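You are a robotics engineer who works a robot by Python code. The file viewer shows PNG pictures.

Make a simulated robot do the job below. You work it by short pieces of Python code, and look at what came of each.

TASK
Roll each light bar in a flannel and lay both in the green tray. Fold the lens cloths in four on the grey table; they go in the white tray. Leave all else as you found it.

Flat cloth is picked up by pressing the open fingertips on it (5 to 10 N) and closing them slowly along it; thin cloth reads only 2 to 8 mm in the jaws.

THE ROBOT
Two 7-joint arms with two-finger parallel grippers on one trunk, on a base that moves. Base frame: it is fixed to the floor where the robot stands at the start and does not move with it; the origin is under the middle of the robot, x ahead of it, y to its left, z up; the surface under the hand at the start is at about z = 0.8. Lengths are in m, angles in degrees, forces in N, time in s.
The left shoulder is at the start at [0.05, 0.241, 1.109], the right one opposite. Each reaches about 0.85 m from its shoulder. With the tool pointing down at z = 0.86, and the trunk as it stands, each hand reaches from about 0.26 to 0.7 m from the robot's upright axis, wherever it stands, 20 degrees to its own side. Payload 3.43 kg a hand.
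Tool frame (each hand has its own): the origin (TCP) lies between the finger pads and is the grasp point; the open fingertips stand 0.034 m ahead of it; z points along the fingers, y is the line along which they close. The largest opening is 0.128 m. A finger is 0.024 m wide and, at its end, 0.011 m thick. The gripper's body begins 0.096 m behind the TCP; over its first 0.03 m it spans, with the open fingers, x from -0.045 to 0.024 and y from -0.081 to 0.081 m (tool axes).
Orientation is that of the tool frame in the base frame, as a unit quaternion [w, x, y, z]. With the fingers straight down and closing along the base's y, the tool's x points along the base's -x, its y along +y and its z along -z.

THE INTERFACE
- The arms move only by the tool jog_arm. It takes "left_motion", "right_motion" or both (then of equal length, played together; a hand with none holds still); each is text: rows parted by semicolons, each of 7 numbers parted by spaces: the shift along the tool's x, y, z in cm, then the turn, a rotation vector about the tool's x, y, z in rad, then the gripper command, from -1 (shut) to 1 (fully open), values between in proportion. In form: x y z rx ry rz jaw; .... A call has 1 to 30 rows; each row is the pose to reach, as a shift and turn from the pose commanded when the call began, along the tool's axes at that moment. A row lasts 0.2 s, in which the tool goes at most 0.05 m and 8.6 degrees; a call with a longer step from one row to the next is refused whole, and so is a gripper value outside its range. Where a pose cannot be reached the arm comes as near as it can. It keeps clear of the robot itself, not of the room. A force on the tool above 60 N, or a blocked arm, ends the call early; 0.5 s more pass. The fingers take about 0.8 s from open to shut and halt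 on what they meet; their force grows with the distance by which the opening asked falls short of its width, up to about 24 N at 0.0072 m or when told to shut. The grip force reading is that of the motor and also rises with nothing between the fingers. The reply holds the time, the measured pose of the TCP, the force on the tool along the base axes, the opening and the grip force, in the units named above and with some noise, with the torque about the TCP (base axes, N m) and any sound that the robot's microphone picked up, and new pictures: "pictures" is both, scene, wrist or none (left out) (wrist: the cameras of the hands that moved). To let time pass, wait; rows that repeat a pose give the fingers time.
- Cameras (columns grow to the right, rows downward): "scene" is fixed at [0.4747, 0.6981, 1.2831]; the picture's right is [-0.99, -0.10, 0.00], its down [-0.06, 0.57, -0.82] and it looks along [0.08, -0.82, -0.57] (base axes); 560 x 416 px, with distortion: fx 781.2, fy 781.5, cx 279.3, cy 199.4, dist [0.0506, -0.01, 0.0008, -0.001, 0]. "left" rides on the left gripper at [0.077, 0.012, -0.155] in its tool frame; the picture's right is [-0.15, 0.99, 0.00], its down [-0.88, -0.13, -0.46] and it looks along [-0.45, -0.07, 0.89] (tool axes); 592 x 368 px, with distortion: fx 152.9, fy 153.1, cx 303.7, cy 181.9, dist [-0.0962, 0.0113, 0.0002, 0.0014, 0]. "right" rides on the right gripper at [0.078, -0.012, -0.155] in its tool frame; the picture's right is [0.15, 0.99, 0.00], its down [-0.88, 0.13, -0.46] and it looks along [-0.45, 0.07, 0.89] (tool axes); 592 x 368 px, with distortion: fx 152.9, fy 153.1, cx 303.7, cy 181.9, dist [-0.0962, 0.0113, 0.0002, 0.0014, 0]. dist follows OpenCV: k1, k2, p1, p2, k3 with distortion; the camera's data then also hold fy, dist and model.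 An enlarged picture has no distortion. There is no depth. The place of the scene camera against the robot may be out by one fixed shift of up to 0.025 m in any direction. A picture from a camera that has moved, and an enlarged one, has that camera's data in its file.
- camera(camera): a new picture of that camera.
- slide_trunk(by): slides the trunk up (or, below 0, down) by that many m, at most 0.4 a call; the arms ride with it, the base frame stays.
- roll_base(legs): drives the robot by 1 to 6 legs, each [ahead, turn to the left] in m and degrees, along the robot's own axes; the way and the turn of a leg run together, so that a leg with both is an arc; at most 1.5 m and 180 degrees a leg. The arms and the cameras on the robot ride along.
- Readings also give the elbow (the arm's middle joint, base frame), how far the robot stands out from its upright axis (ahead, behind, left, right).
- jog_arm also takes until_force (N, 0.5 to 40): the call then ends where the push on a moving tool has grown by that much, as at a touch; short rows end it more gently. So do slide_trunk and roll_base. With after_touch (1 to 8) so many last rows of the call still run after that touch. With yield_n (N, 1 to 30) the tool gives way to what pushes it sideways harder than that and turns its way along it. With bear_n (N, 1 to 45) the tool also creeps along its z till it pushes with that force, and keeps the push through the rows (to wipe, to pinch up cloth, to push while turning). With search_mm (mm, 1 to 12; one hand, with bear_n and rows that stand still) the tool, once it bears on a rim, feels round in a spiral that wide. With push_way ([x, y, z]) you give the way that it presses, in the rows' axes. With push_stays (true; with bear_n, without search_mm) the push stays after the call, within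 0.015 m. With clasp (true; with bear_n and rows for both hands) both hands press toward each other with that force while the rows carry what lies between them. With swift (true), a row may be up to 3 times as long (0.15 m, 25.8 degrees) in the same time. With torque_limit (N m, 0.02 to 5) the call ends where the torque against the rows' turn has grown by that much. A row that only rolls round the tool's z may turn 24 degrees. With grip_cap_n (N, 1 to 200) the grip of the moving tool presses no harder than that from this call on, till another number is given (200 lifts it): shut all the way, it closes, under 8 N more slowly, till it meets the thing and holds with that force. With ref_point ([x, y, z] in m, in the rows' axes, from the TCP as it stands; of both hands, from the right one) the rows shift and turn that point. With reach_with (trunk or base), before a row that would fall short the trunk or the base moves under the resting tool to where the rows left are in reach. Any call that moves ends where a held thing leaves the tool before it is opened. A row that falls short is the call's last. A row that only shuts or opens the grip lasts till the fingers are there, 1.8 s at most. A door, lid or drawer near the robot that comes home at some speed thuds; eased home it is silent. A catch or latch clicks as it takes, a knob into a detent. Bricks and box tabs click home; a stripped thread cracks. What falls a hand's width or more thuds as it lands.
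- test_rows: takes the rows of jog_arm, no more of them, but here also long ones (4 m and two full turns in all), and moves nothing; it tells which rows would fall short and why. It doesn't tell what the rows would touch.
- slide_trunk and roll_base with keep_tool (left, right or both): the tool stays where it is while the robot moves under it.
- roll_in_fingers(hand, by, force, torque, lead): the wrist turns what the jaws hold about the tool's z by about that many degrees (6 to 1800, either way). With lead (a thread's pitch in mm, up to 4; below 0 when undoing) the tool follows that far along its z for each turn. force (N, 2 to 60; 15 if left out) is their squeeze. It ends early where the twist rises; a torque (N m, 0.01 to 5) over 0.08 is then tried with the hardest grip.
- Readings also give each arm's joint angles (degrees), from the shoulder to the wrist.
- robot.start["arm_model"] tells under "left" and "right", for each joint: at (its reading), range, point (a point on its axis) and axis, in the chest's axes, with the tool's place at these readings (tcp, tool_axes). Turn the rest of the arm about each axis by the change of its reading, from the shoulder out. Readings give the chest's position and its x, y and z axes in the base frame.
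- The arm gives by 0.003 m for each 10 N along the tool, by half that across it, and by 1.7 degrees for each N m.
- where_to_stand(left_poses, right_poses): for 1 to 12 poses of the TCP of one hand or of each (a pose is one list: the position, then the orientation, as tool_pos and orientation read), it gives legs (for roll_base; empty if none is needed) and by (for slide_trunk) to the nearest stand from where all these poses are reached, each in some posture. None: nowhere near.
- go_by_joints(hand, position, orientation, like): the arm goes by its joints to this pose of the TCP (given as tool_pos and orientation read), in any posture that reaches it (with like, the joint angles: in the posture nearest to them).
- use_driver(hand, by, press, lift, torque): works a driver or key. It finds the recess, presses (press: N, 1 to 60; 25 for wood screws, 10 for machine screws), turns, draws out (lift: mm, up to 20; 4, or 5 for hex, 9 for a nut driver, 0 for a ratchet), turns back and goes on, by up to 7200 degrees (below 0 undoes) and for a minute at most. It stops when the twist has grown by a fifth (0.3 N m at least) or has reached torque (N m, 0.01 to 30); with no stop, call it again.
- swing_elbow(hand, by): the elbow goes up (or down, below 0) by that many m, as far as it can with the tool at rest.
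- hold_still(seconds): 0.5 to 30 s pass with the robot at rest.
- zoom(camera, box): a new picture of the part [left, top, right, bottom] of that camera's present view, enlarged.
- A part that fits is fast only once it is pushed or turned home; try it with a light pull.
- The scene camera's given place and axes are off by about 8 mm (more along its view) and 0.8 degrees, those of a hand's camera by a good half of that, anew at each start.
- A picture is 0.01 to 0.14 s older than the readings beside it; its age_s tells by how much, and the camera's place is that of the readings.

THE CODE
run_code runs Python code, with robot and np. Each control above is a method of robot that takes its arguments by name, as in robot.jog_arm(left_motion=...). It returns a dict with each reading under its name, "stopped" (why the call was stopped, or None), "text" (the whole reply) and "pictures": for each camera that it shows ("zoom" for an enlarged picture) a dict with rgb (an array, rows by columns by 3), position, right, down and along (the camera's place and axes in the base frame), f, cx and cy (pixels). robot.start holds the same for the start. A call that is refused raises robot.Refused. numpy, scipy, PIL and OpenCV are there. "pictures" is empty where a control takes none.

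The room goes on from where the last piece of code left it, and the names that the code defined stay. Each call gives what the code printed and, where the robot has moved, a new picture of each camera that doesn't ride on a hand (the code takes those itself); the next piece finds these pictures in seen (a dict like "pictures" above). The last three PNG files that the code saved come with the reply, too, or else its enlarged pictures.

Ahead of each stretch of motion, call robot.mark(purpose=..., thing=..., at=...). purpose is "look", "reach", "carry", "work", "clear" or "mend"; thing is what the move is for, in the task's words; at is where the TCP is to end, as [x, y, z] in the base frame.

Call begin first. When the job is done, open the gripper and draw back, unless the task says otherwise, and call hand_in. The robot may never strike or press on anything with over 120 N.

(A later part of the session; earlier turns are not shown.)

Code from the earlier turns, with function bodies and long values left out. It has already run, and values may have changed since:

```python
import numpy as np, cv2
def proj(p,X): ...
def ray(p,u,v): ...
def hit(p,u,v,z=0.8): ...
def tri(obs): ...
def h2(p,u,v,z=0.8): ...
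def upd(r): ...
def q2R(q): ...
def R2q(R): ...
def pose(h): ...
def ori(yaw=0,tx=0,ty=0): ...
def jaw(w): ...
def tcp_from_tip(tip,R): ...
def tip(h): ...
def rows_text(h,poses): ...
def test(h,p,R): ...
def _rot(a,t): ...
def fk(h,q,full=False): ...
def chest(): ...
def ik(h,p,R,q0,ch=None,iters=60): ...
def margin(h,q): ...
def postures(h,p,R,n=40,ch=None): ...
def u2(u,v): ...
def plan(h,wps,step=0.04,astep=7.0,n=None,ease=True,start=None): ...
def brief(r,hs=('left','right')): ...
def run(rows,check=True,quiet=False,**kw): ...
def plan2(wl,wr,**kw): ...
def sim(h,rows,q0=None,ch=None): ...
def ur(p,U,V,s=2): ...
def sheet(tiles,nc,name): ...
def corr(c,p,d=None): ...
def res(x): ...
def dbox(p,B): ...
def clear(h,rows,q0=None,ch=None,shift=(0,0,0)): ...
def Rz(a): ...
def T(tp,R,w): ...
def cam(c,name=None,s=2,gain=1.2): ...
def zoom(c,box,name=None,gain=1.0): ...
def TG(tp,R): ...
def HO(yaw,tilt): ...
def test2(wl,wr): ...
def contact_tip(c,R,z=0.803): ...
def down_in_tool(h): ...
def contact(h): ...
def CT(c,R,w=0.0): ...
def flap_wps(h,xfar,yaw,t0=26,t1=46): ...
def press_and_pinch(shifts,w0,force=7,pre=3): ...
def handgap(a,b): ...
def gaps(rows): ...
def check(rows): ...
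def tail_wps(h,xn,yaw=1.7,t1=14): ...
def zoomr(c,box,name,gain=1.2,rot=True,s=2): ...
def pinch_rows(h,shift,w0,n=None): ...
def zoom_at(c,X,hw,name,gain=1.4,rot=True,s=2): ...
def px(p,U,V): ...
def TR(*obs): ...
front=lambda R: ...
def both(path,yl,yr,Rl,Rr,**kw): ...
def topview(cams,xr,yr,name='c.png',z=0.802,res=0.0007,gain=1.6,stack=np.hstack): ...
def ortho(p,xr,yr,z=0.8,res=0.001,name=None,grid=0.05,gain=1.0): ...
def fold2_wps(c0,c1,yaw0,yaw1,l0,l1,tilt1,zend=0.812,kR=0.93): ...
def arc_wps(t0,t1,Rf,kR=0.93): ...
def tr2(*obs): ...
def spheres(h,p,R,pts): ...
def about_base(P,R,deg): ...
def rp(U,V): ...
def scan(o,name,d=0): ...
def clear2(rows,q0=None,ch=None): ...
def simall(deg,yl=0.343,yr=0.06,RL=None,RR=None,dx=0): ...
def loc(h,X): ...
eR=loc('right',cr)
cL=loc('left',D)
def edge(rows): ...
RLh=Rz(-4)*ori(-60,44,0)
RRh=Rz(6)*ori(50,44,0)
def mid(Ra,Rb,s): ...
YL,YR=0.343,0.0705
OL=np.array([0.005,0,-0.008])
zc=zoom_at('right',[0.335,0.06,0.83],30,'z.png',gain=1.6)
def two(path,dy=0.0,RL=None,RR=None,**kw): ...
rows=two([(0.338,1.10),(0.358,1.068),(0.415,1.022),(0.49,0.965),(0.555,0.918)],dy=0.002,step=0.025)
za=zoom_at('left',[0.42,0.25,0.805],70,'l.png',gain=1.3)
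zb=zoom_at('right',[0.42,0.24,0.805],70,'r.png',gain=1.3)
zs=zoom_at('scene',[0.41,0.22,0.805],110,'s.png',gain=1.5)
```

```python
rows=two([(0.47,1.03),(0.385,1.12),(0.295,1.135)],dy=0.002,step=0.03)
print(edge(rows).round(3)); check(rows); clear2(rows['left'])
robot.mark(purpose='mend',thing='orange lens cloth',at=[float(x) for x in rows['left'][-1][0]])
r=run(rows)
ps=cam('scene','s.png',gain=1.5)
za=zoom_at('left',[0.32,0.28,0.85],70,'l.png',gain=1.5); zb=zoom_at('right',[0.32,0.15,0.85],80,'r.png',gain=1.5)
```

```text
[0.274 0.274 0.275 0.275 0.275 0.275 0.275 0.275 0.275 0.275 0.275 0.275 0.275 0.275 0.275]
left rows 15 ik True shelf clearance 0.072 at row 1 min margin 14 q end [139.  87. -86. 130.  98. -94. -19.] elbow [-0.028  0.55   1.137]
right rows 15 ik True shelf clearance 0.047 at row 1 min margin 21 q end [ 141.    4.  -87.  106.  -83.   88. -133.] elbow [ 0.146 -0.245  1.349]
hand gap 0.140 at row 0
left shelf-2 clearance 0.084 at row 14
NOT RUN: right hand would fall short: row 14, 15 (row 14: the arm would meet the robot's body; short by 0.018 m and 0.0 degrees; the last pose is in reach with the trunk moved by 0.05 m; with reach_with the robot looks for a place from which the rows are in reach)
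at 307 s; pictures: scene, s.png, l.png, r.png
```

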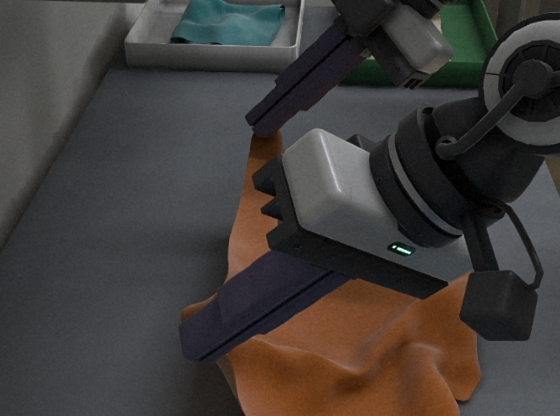

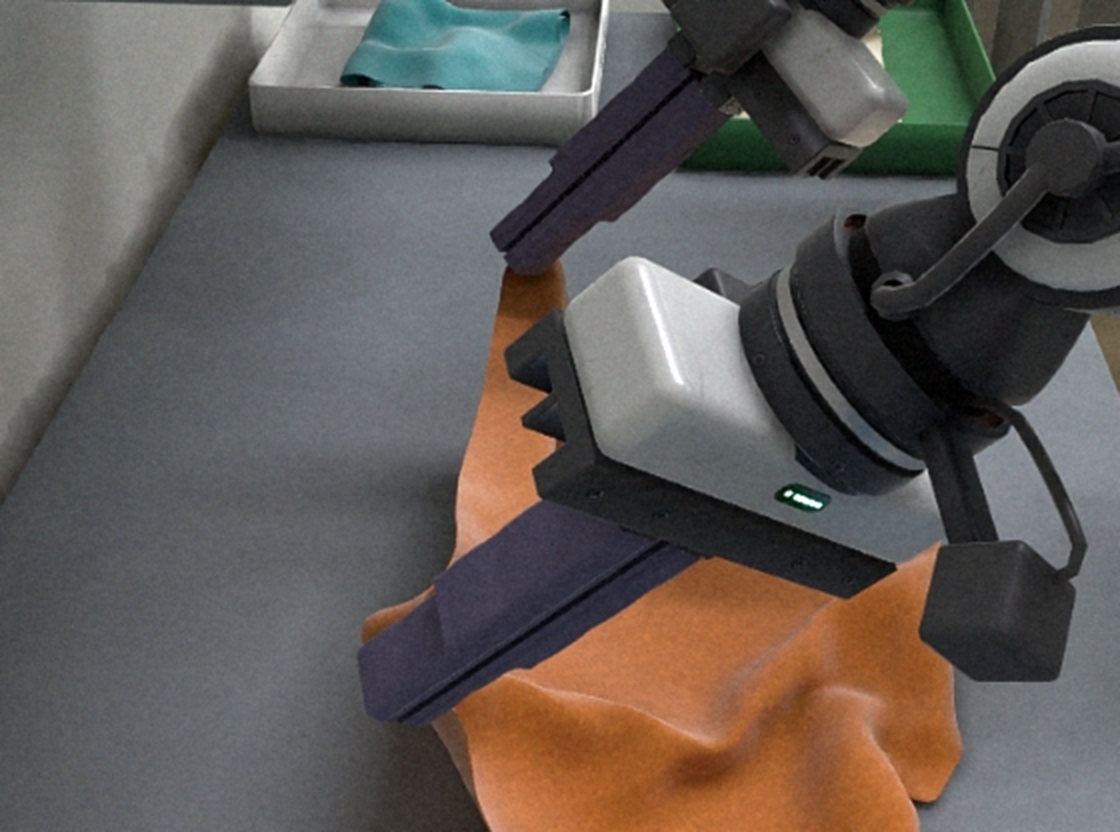

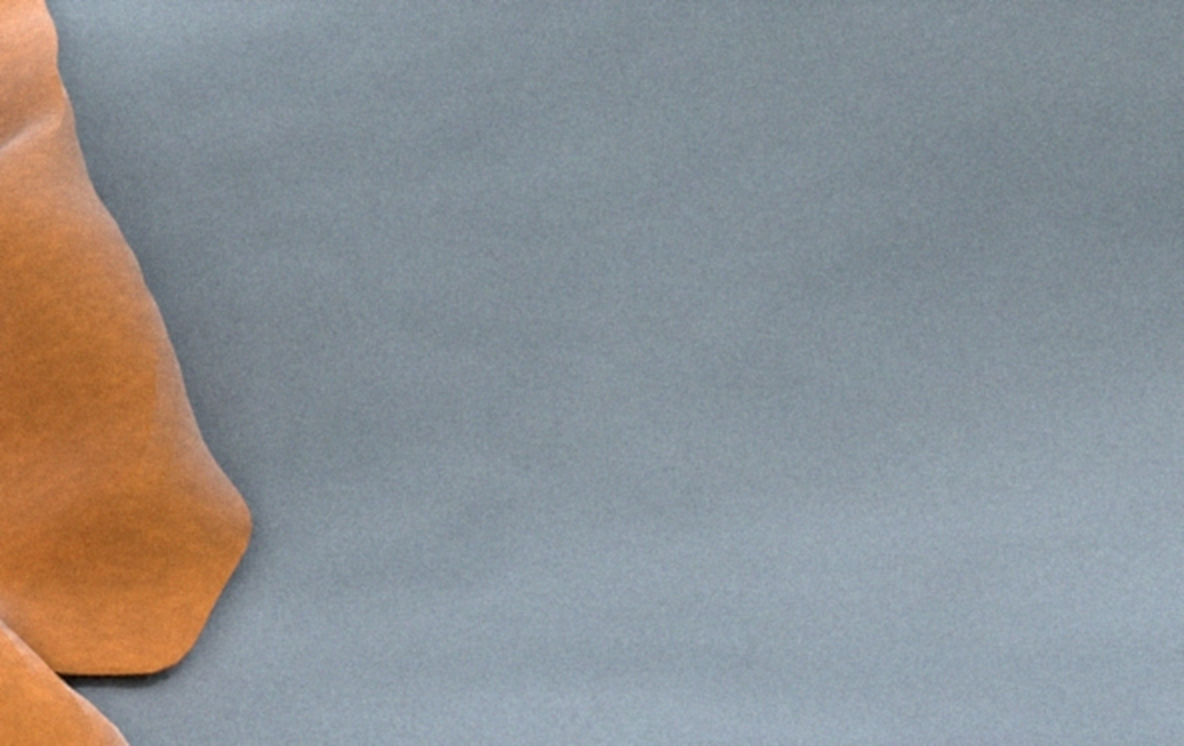

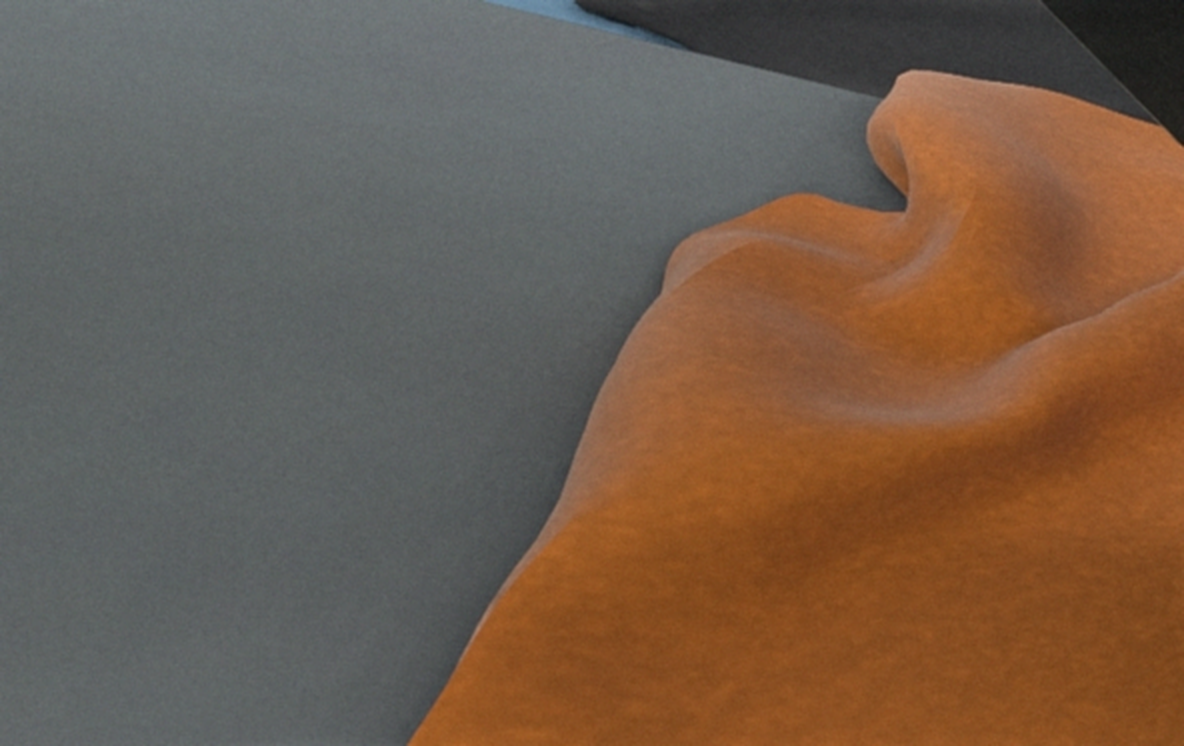

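```python
def RLt(t): return Rz(-4)*ori(-60,t,0)
def RRt(t): return Rz(6)*ori(50,t,0)
def two(path,dy=0.0,**kw):
    wl=[TG(np.array((x,YL+dy,z))+OL,RLt(t)) for x,z,t in path]; wr=[TG((x,YR+dy,z),RRt(t)) for x,z,t in path]
    return plan2(wl,wr,**kw)
def tst(rows):
    t=robot.test_rows(**{h+'_motion':rows_text(h,v[:30]) for h,v in rows.items()})['text']; print(t); return 'short' not in t
for tt in (34,28):
    rows=two([(0.465,1.03,44),(0.38,1.115,40),(0.295,1.13,tt)],dy=0.002,step=0.03)
    print(edge(rows).round(3)); check(rows); clear2(rows['left'])
    if tst(rows): break
robot.mark(purpose='mend',thing='orange lens cloth',at=[float(x) for x in rows['left'][-1][0]])
r=run(rows)
ps=cam('scene','s.png',gain=1.5)
za=zoom_at('left',[0.32,0.28,0.85],70,'l.png',gain=1.5); zb=zoom_at('right',[0.32,0.15,0.85],80,'r.png',gain=1.5)
```

```text
[0.274 0.274 0.275 0.275 0.275 0.275 0.275 0.275 0.275 0.275 0.275 0.275 0.275 0.275 0.275]
left rows 15 ik True shelf clearance 0.073 at row 1 min margin 15 q end [ 138.   79.  -88.  122.  102. -100.  -20.] elbow [-0.002  0.542  1.165]
right rows 15 ik True shelf clearance 0.048 at row 1 min margin 21 q end [ 137.    4.  -86.   97.  -76.   90. -141.] elbow [ 0.159 -0.243  1.338]
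hand gap 0.139 at row 14
left shelf-2 clearance 0.099 at row 14
every row is in reach
t 310.3 stopped: None
  left tcp [0.2808 0.3465 1.1501] tip [0.2998 0.3452 1.122 ] F [-0.4, -0.8, 1.3] w 0.0018 g 23.9 q [138.0, 79.7, -88.1, 122.0, 102.4, -100.3, -19.7]
  right tcp [0.2764 0.0682 1.1592] tip [0.2952 0.0703 1.131 ] F [0.4, 0.4, 0.7] w 0.0013 g 23.9 q [137.4, 4.7, -85.9, 97.7, -76.0, 89.8, -141.0]
  > left joints allow a turn about the tool's z of: [150.0, -190.0]
  > right joints allow a turn about the tool's z of: [60.0, -30.0]
at 311 s; pictures: scene, s.png, l.png, r.png
```

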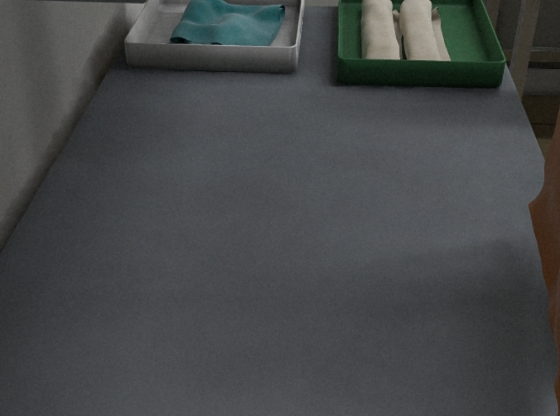

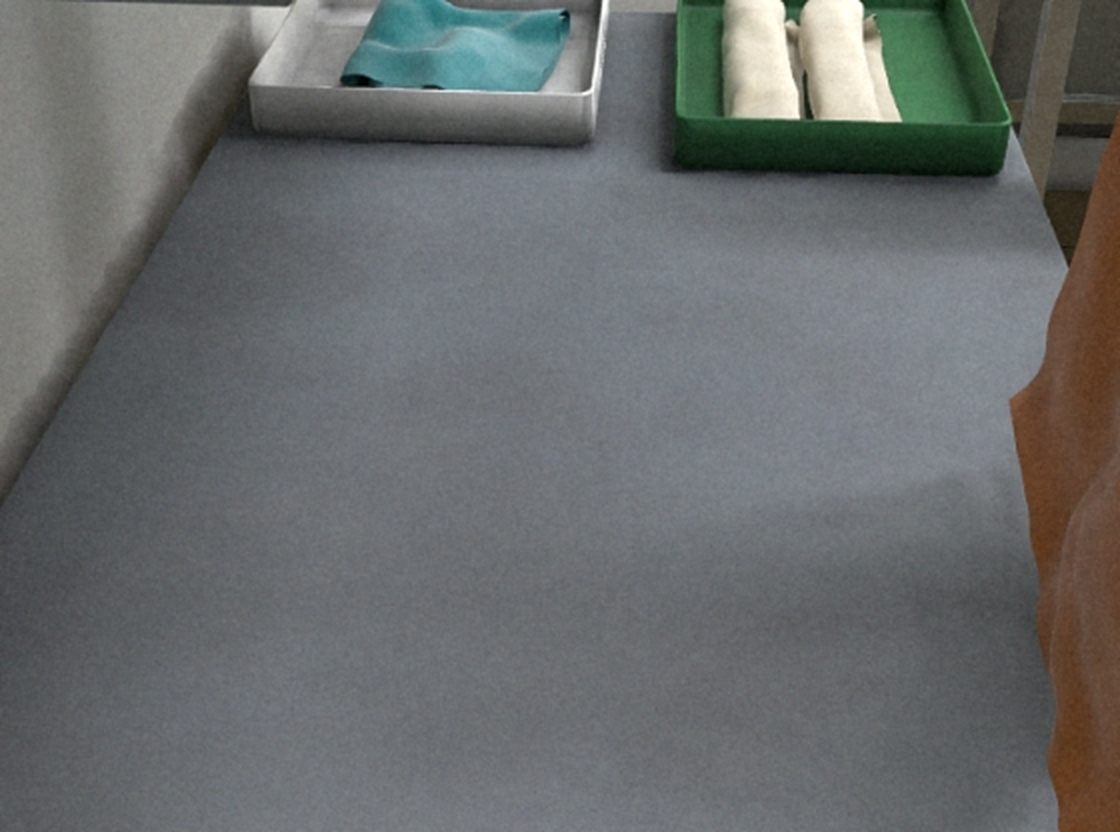

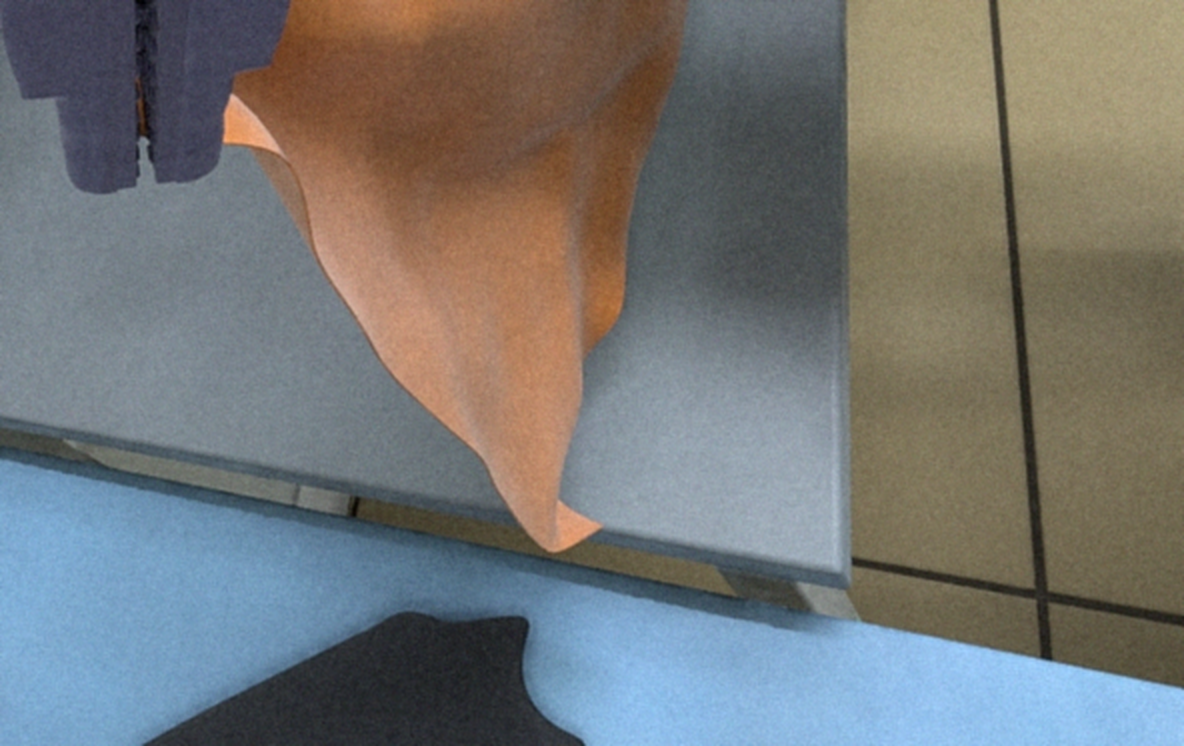

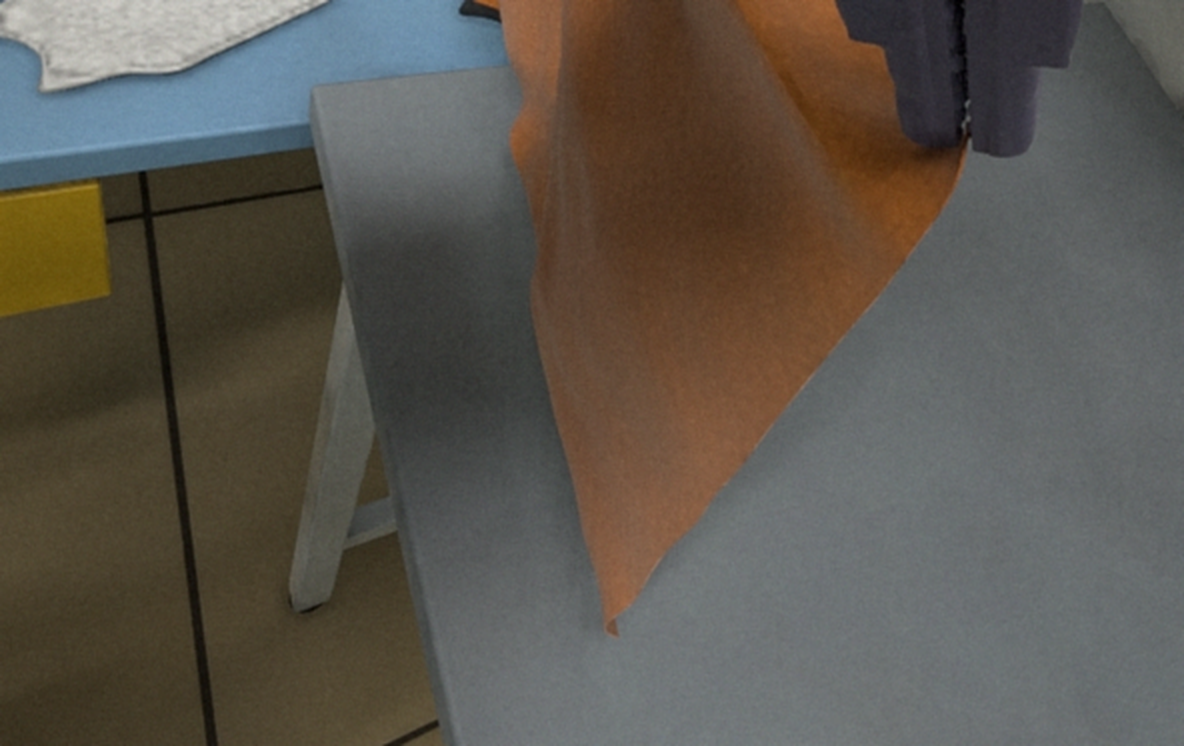

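```python
rows=two([(0.32,1.108,35),(0.40,1.068,41),(0.467,1.02,45),(0.527,0.965,46),(0.572,0.92,46)],dy=0.002,step=0.028)
print(edge(rows).round(3)); check(rows); clear2(rows['left'])
robot.mark(purpose='work',thing='orange lens cloth',at=[float(x) for x in rows['left'][-1][0]])
r=run(rows)
topview(['left','right'],(0.28,0.60),(0.0,0.40),'c.png',res=0.0007)
za=zoom_at('left',[0.39,0.27,0.805],75,'l.png',gain=1.3); zb=zoom_at('right',[0.39,0.15,0.805],75,'r.png',gain=1.3)
```

```text
[0.276 0.275 0.275 0.275 0.275 0.275 0.275 0.275 0.275 0.275 0.275 0.275 0.275 0.275 0.275 0.275]
left rows 16 ik True shelf clearance 0.070 at row 13 min margin 16 q end [ 102.   59. -108.   93.   67.  -43.  -18.] elbow [0.12  0.498 1.139]
right rows 16 ik True shelf clearance 0.042 at row 13 min margin 20 q end [ 107.   -3. -115.   71. -113.   57. -147.] elbow [ 0.248 -0.206  1.189]
hand gap 0.139 at row 2
left shelf-2 clearance 0.095 at row 2
t 315.5 stopped: None
  left tcp [0.5527 0.3464 0.9361] tip [0.5771 0.3447 0.9125] F [-2.2, -1.8, 0.9] w 0.0018 g 24.2 q [102.1, 59.2, -108.1, 92.6, 66.8, -43.5, -18.2]
  right tcp [0.5483 0.0711 0.9434] tip [0.5727 0.0736 0.9198] F [-1.4, 0.4, 0.0] w 0.0013 g 24.1 q [106.5, -3.2, -114.7, 70.8, -113.5, 57.1, -147.3]
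  > left joints allow a turn about the tool's z of: [160.0, -200.0]
  > right joints allow a turn about the tool's z of: [350.0, -30.0]
at 316 s; pictures: scene, c.png, l.png, r.png
```

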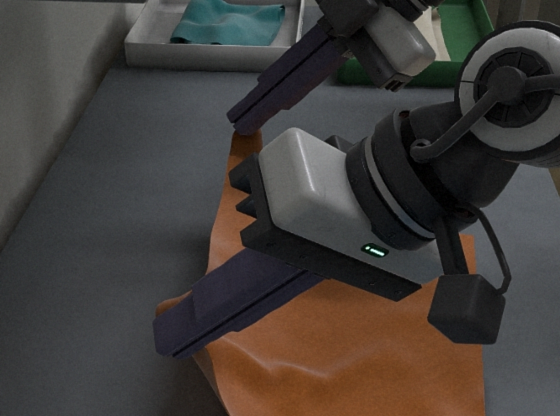

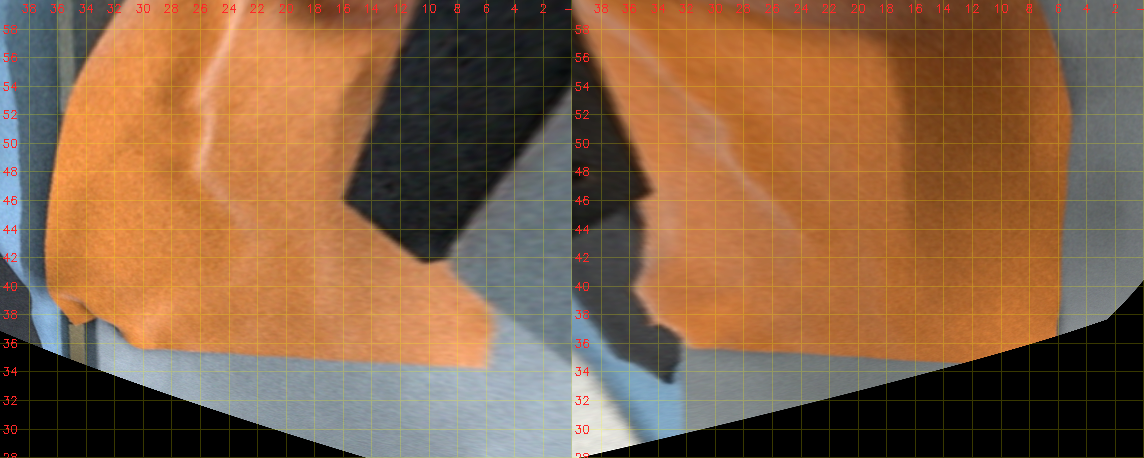

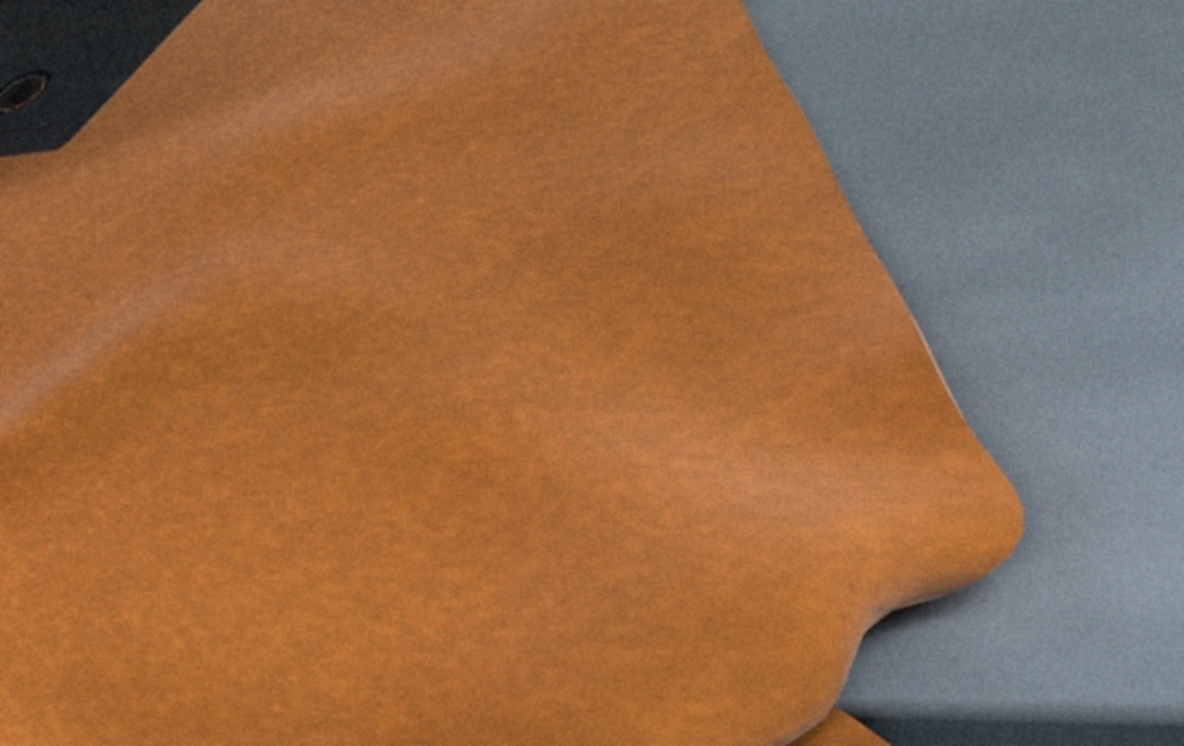

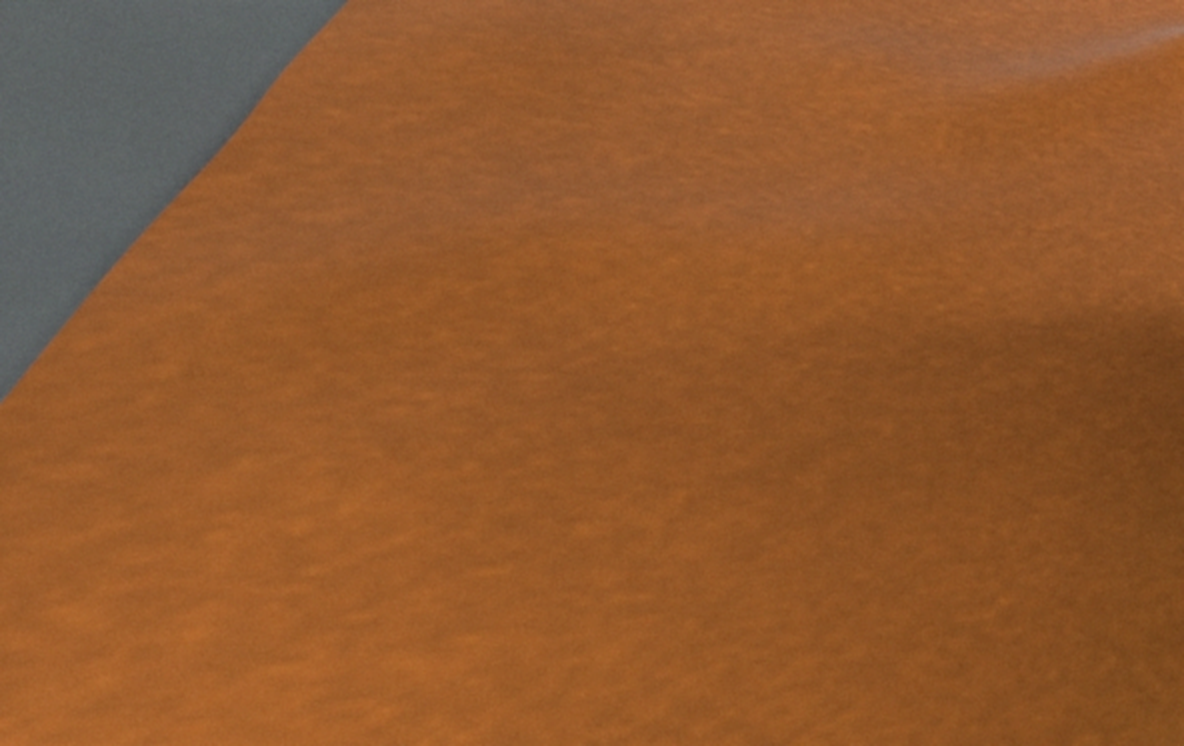

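```python
za=zoom_at('left',[0.385,0.335,0.80],40,'l.png',gain=1.4); zb=zoom_at('right',[0.385,0.33,0.80],30,'r.png',gain=1.4); pl=cam('left','s.png')
```

```text
at 316 s; pictures: l.png, r.png, s.png
```

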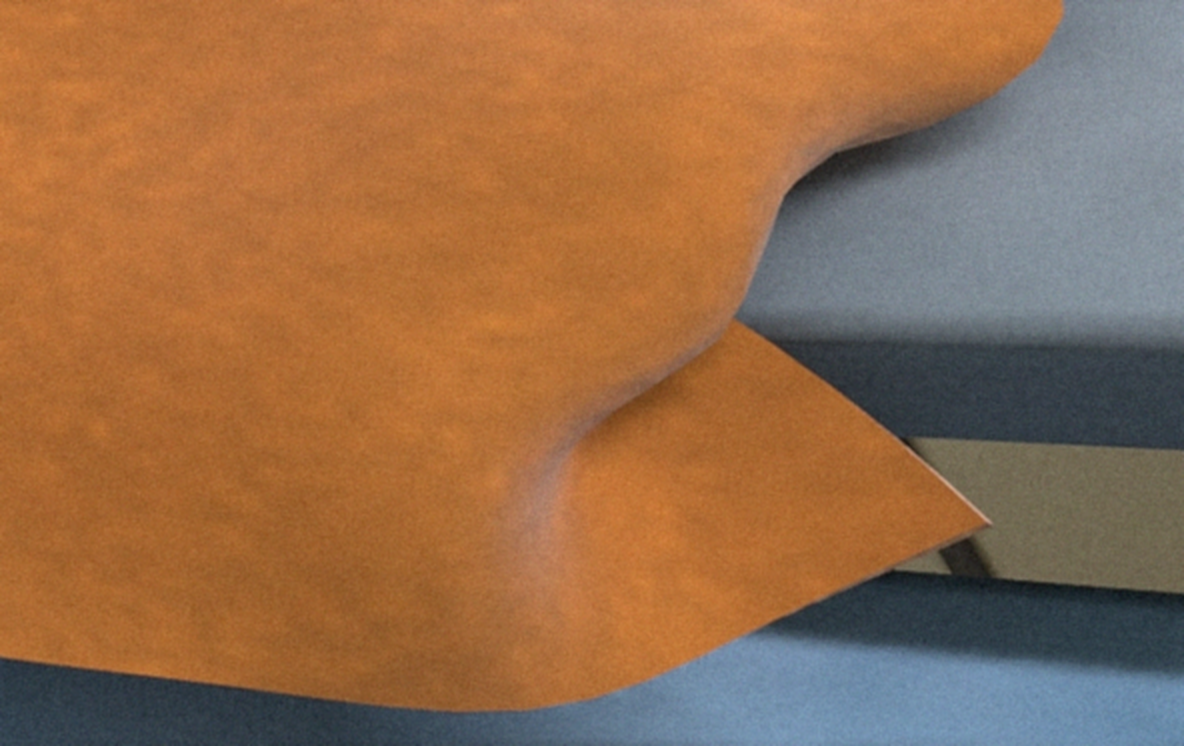

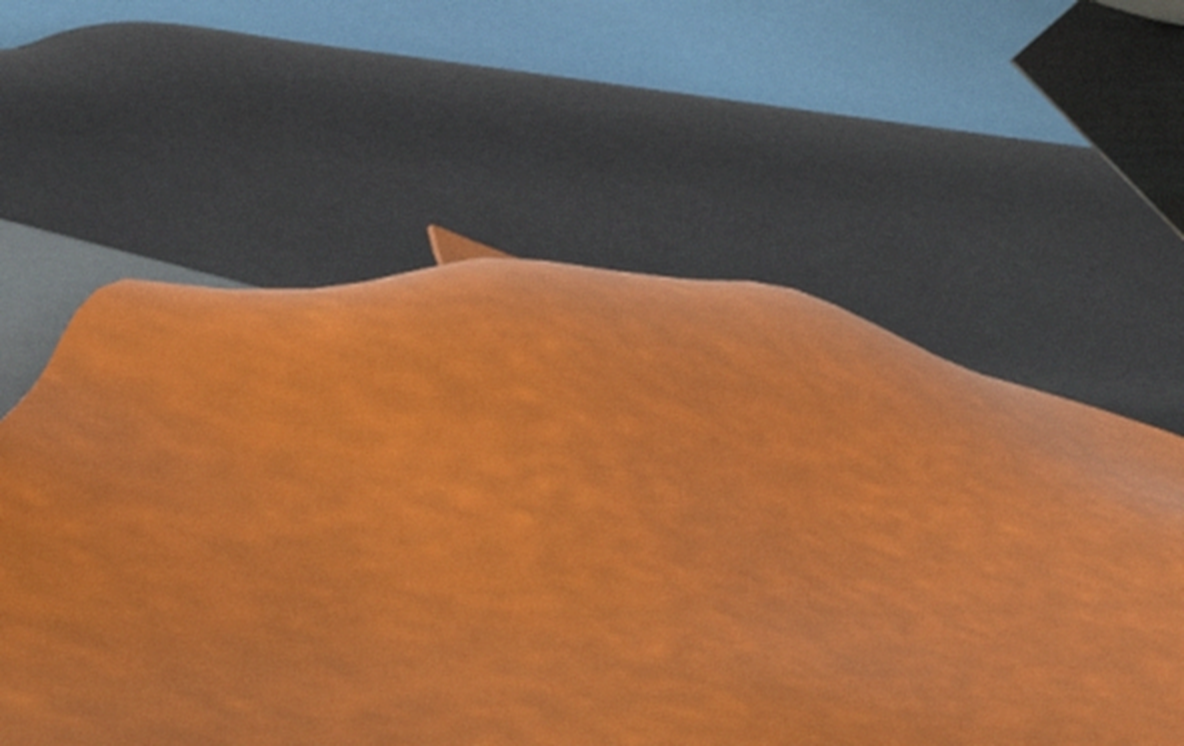

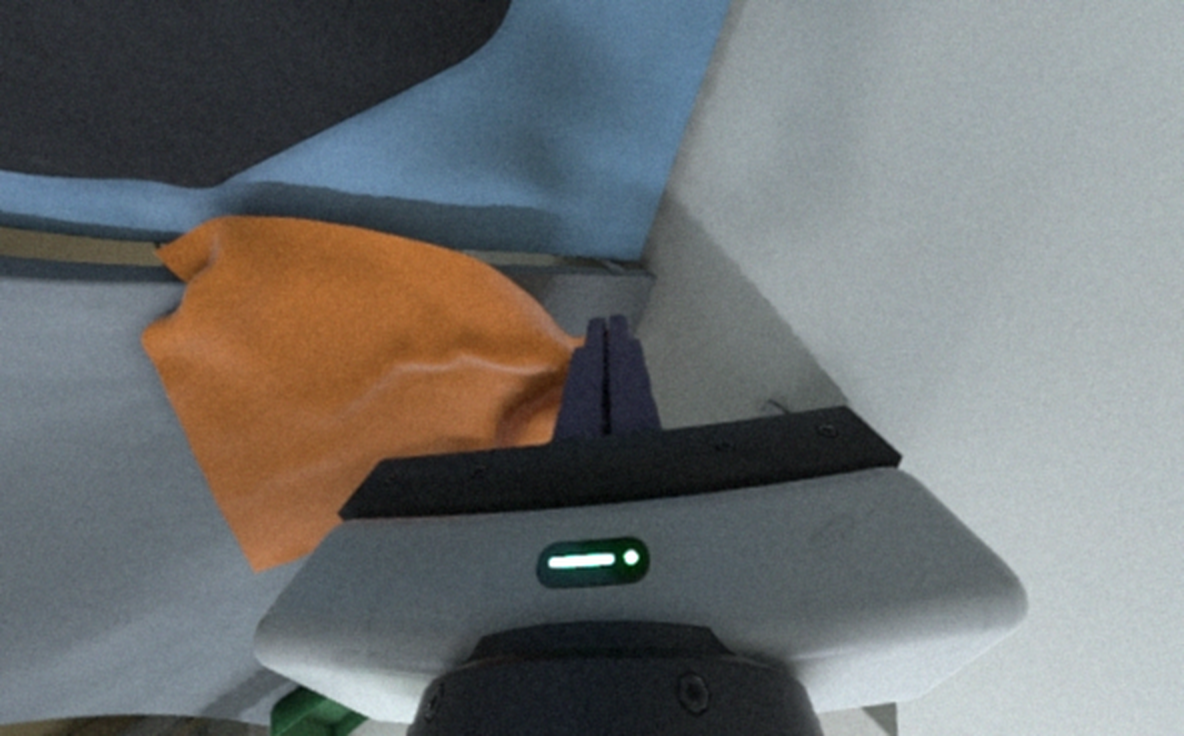

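```python
print(TR((za,992,524),(zb,430,225)))
endL=np.array([0.375,0.3565,0.824]); endR=np.array([0.356,0.081,0.822])
sL,sR=tip('left'),tip('right')
wl=[];wr=[]
for s,z,t in [(0.33,0.937,46),(0.65,0.912,44),(0.885,0.865,42),(1.0,None,42)]:
    a=sL+(endL-sL)*s; b=sR+(endR-sR)*s
    if z: a[2]=z-0.002; b[2]=z
    wl.append(TG(a,RLt(t))); wr.append(TG(b,RRt(t)))
rows=plan2(wl,wr,step=0.026)
print(edge(rows).round(3)); check(rows); clear2(rows['left'])
a=rows['left'][-1]; print('left corner',a[0]+a[1].apply(cL)); b=rows['right'][-1]; print('right',b[0]+b[1].apply(eR))
robot.mark(purpose='work',thing='orange lens cloth',at=[float(x) for x in rows['left'][-1][0]])
r=run(rows)
za=zoom_at('left',[0.39,0.33,0.805],60,'l.png',gain=1.3); zb=zoom_at('right',[0.37,0.085,0.805],60,'r.png',gain=1.3)
topview(['left','right'],(0.28,0.60),(0.0,0.40),'c.png',res=0.0007)
```

```text
(array([0.3721, 0.3475, 0.8016]), np.float64(2.4))
[0.274 0.274 0.275 0.275 0.276 0.276 0.277 0.277 0.278 0.278 0.278 0.279 0.279]
left rows 13 ik True shelf clearance 0.072 at row 0 min margin 13 q end [  98.   90. -117.  131.   42.  -46.   -3.] elbow [-0.032  0.551  1.103]
right rows 13 ik True shelf clearance 0.046 at row 0 min margin 15 q end [ 106.   -8. -118.  109. -125.   74. -107.] elbow [ 0.245 -0.181  1.186]
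hand gap 0.140 at row 0
left shelf-2 clearance 0.079 at row 12
left corner [0.3629 0.3647 0.8362]
right [0.3513 0.0713 0.8168]
t 318.6 stopped: None
  left tcp [0.3512 0.3581 0.8497] tip [0.3739 0.3565 0.8244] F [-0.2, -2.9, 1.7] w 0.0018 g 23.9 q [93.0, 89.9, -111.9, 131.1, 42.3, -46.6, -3.5]
  right tcp [0.3337 0.0776 0.8477] tip [0.3563 0.0802 0.8225] F [-1.9, -0.6, 0.8] w 0.0013 g 23.8 q [106.4, -7.3, -118.2, 109.1, -125.3, 74.1, -107.2]
  > left joints allow a turn about the tool's z of: [160.0, -170.0]
  > right joints allow a turn about the tool's z of: [320.0, -60.0]
at 319 s; pictures: scene, l.png, r.png, c.png
```

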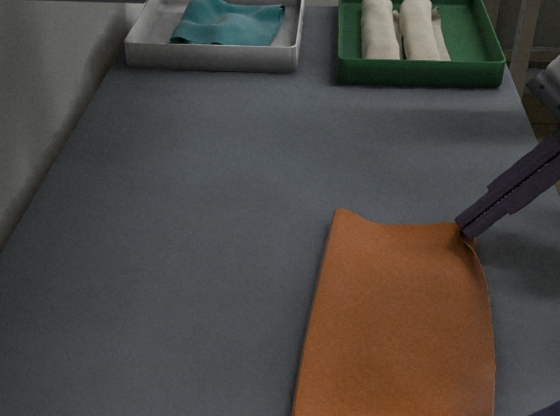

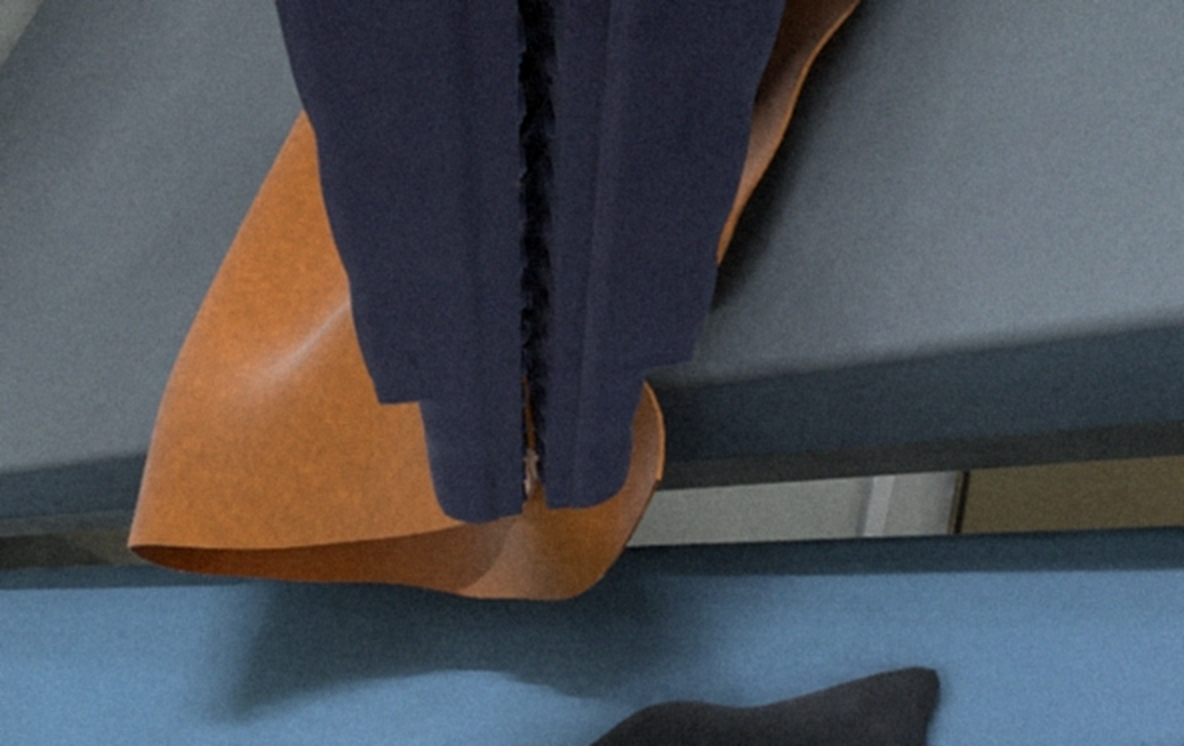

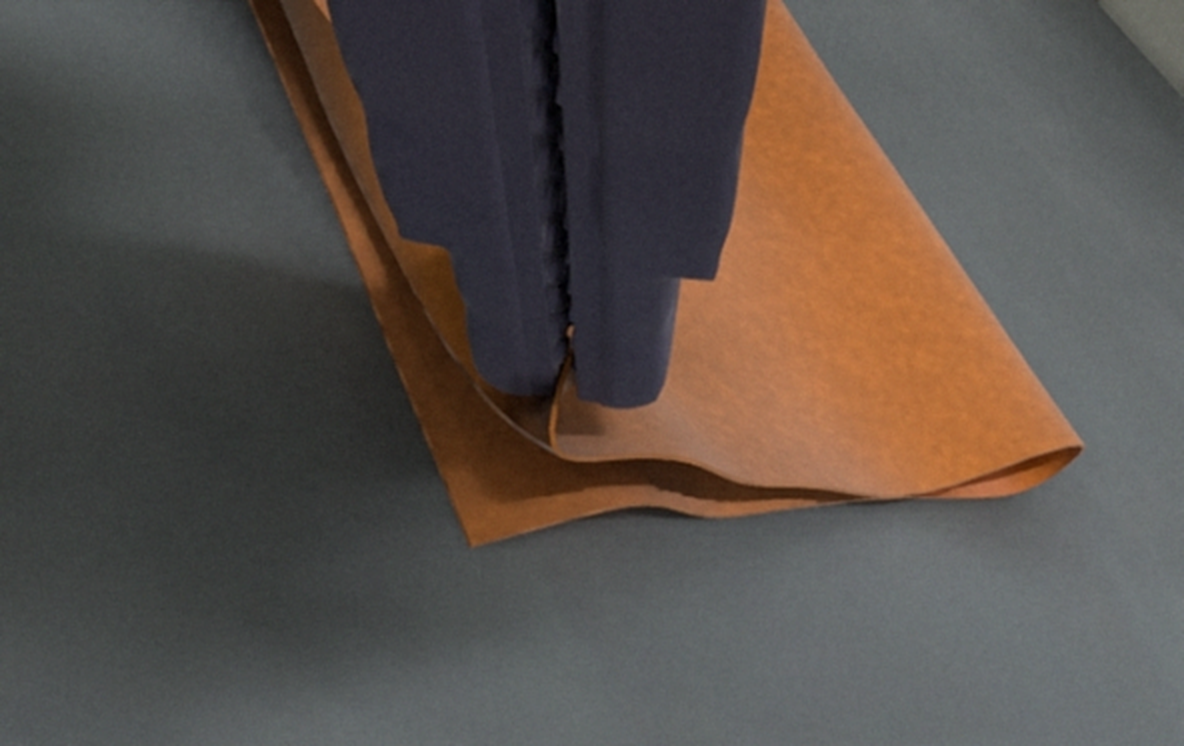

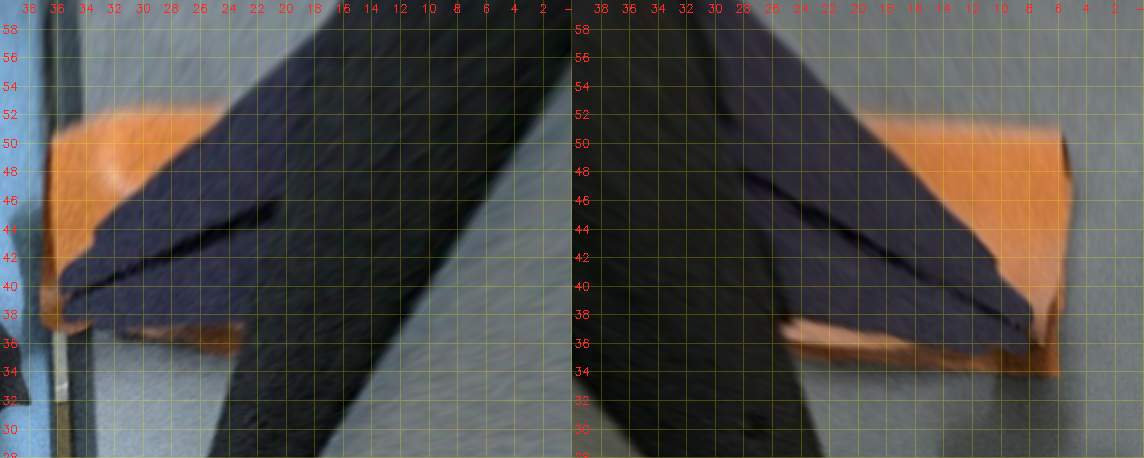

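```python
RF=Rz(-2)*ori(0,0,-62)
Rl,Rr=pose('left')[1],pose('right')[1]
tl,tr=tip('left'),tip('right')
tl1=tl+np.array([-0.002,0.001,-0.002]); tr1=tr+np.array([-0.006,-0.002,-0.001])
L=[T(tl1,Rl,0.018)]*3; Rw=[T(tr1,Rr,0.018)]*3
wl=[T(tl1+np.array([-0.022,0.012,0.02]),Rl,0.02),T((0.35,0.395,0.85),mid(Rl,RF,0.45),0.03),T((0.357,0.40,0.822),RF,0.04)]
wr=[T(tr1+np.array([-0.022,-0.014,0.02]),Rr,0.02),T((0.325,-0.04,0.91),mid(Rr,HO(10,45),0.5),0.03),T((0.335,-0.17,0.96),HO(10,45),0.04)]
a=plan('left',wl,start=L[-1],step=0.035,astep=7.5); b=plan('right',wr,start=Rw[-1],step=0.035,n=len(a))
rows={'left':L+a,'right':Rw+b}
check(rows); clear2(rows['left']); tst(rows)
robot.mark(purpose='clear',thing='orange lens cloth',at=[float(x) for x in rows['left'][-1][0]])
r=run(rows)
ps=cam('scene','s.png',gain=1.4)
za=zoom_at('left',[0.42,0.35,0.805],70,'l.png',gain=1.3); zb=zoom_at('right',[0.41,0.09,0.805],50,'r.png',gain=1.3)
```

```text
left rows 22 ik True shelf clearance 0.256 at row 0 min margin 1 q end [  75.   57. -106.   32.  163. -103.  -34.] elbow [0.126 0.49  1.055]
right rows 22 ik False shelf clearance 0.261 at row 0 min margin 0 q end [ 136.   53. -125.  144. -115.   64.  -93.] elbow [ 0.096 -0.48   1.244]
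hand gap 0.148 at row 0
left shelf-2 clearance 0.041 at row 18
right hand would fall short: row 17, 18, 19, 20, 21, 22 (row 17: joint 4 at its end (1 is at the shoulder); short by 0.01 m and 2.0 degrees; the last pose is in reach with the trunk moved by -0.1 m; with reach_with the robot looks for a place from which the rows are in reach)
NOT RUN: right hand would fall short: row 17, 18, 19, 20, 21, 22 (row 17: joint 4 at its end (1 is at the shoulder); short by 0.01 m and 2.0 degrees; the last pose is in reach with the trunk moved by -0.1 m; with reach_with the robot looks for a place from which the rows are in reach)
at 319 s; pictures: scene, s.png, l.png, r.png
```

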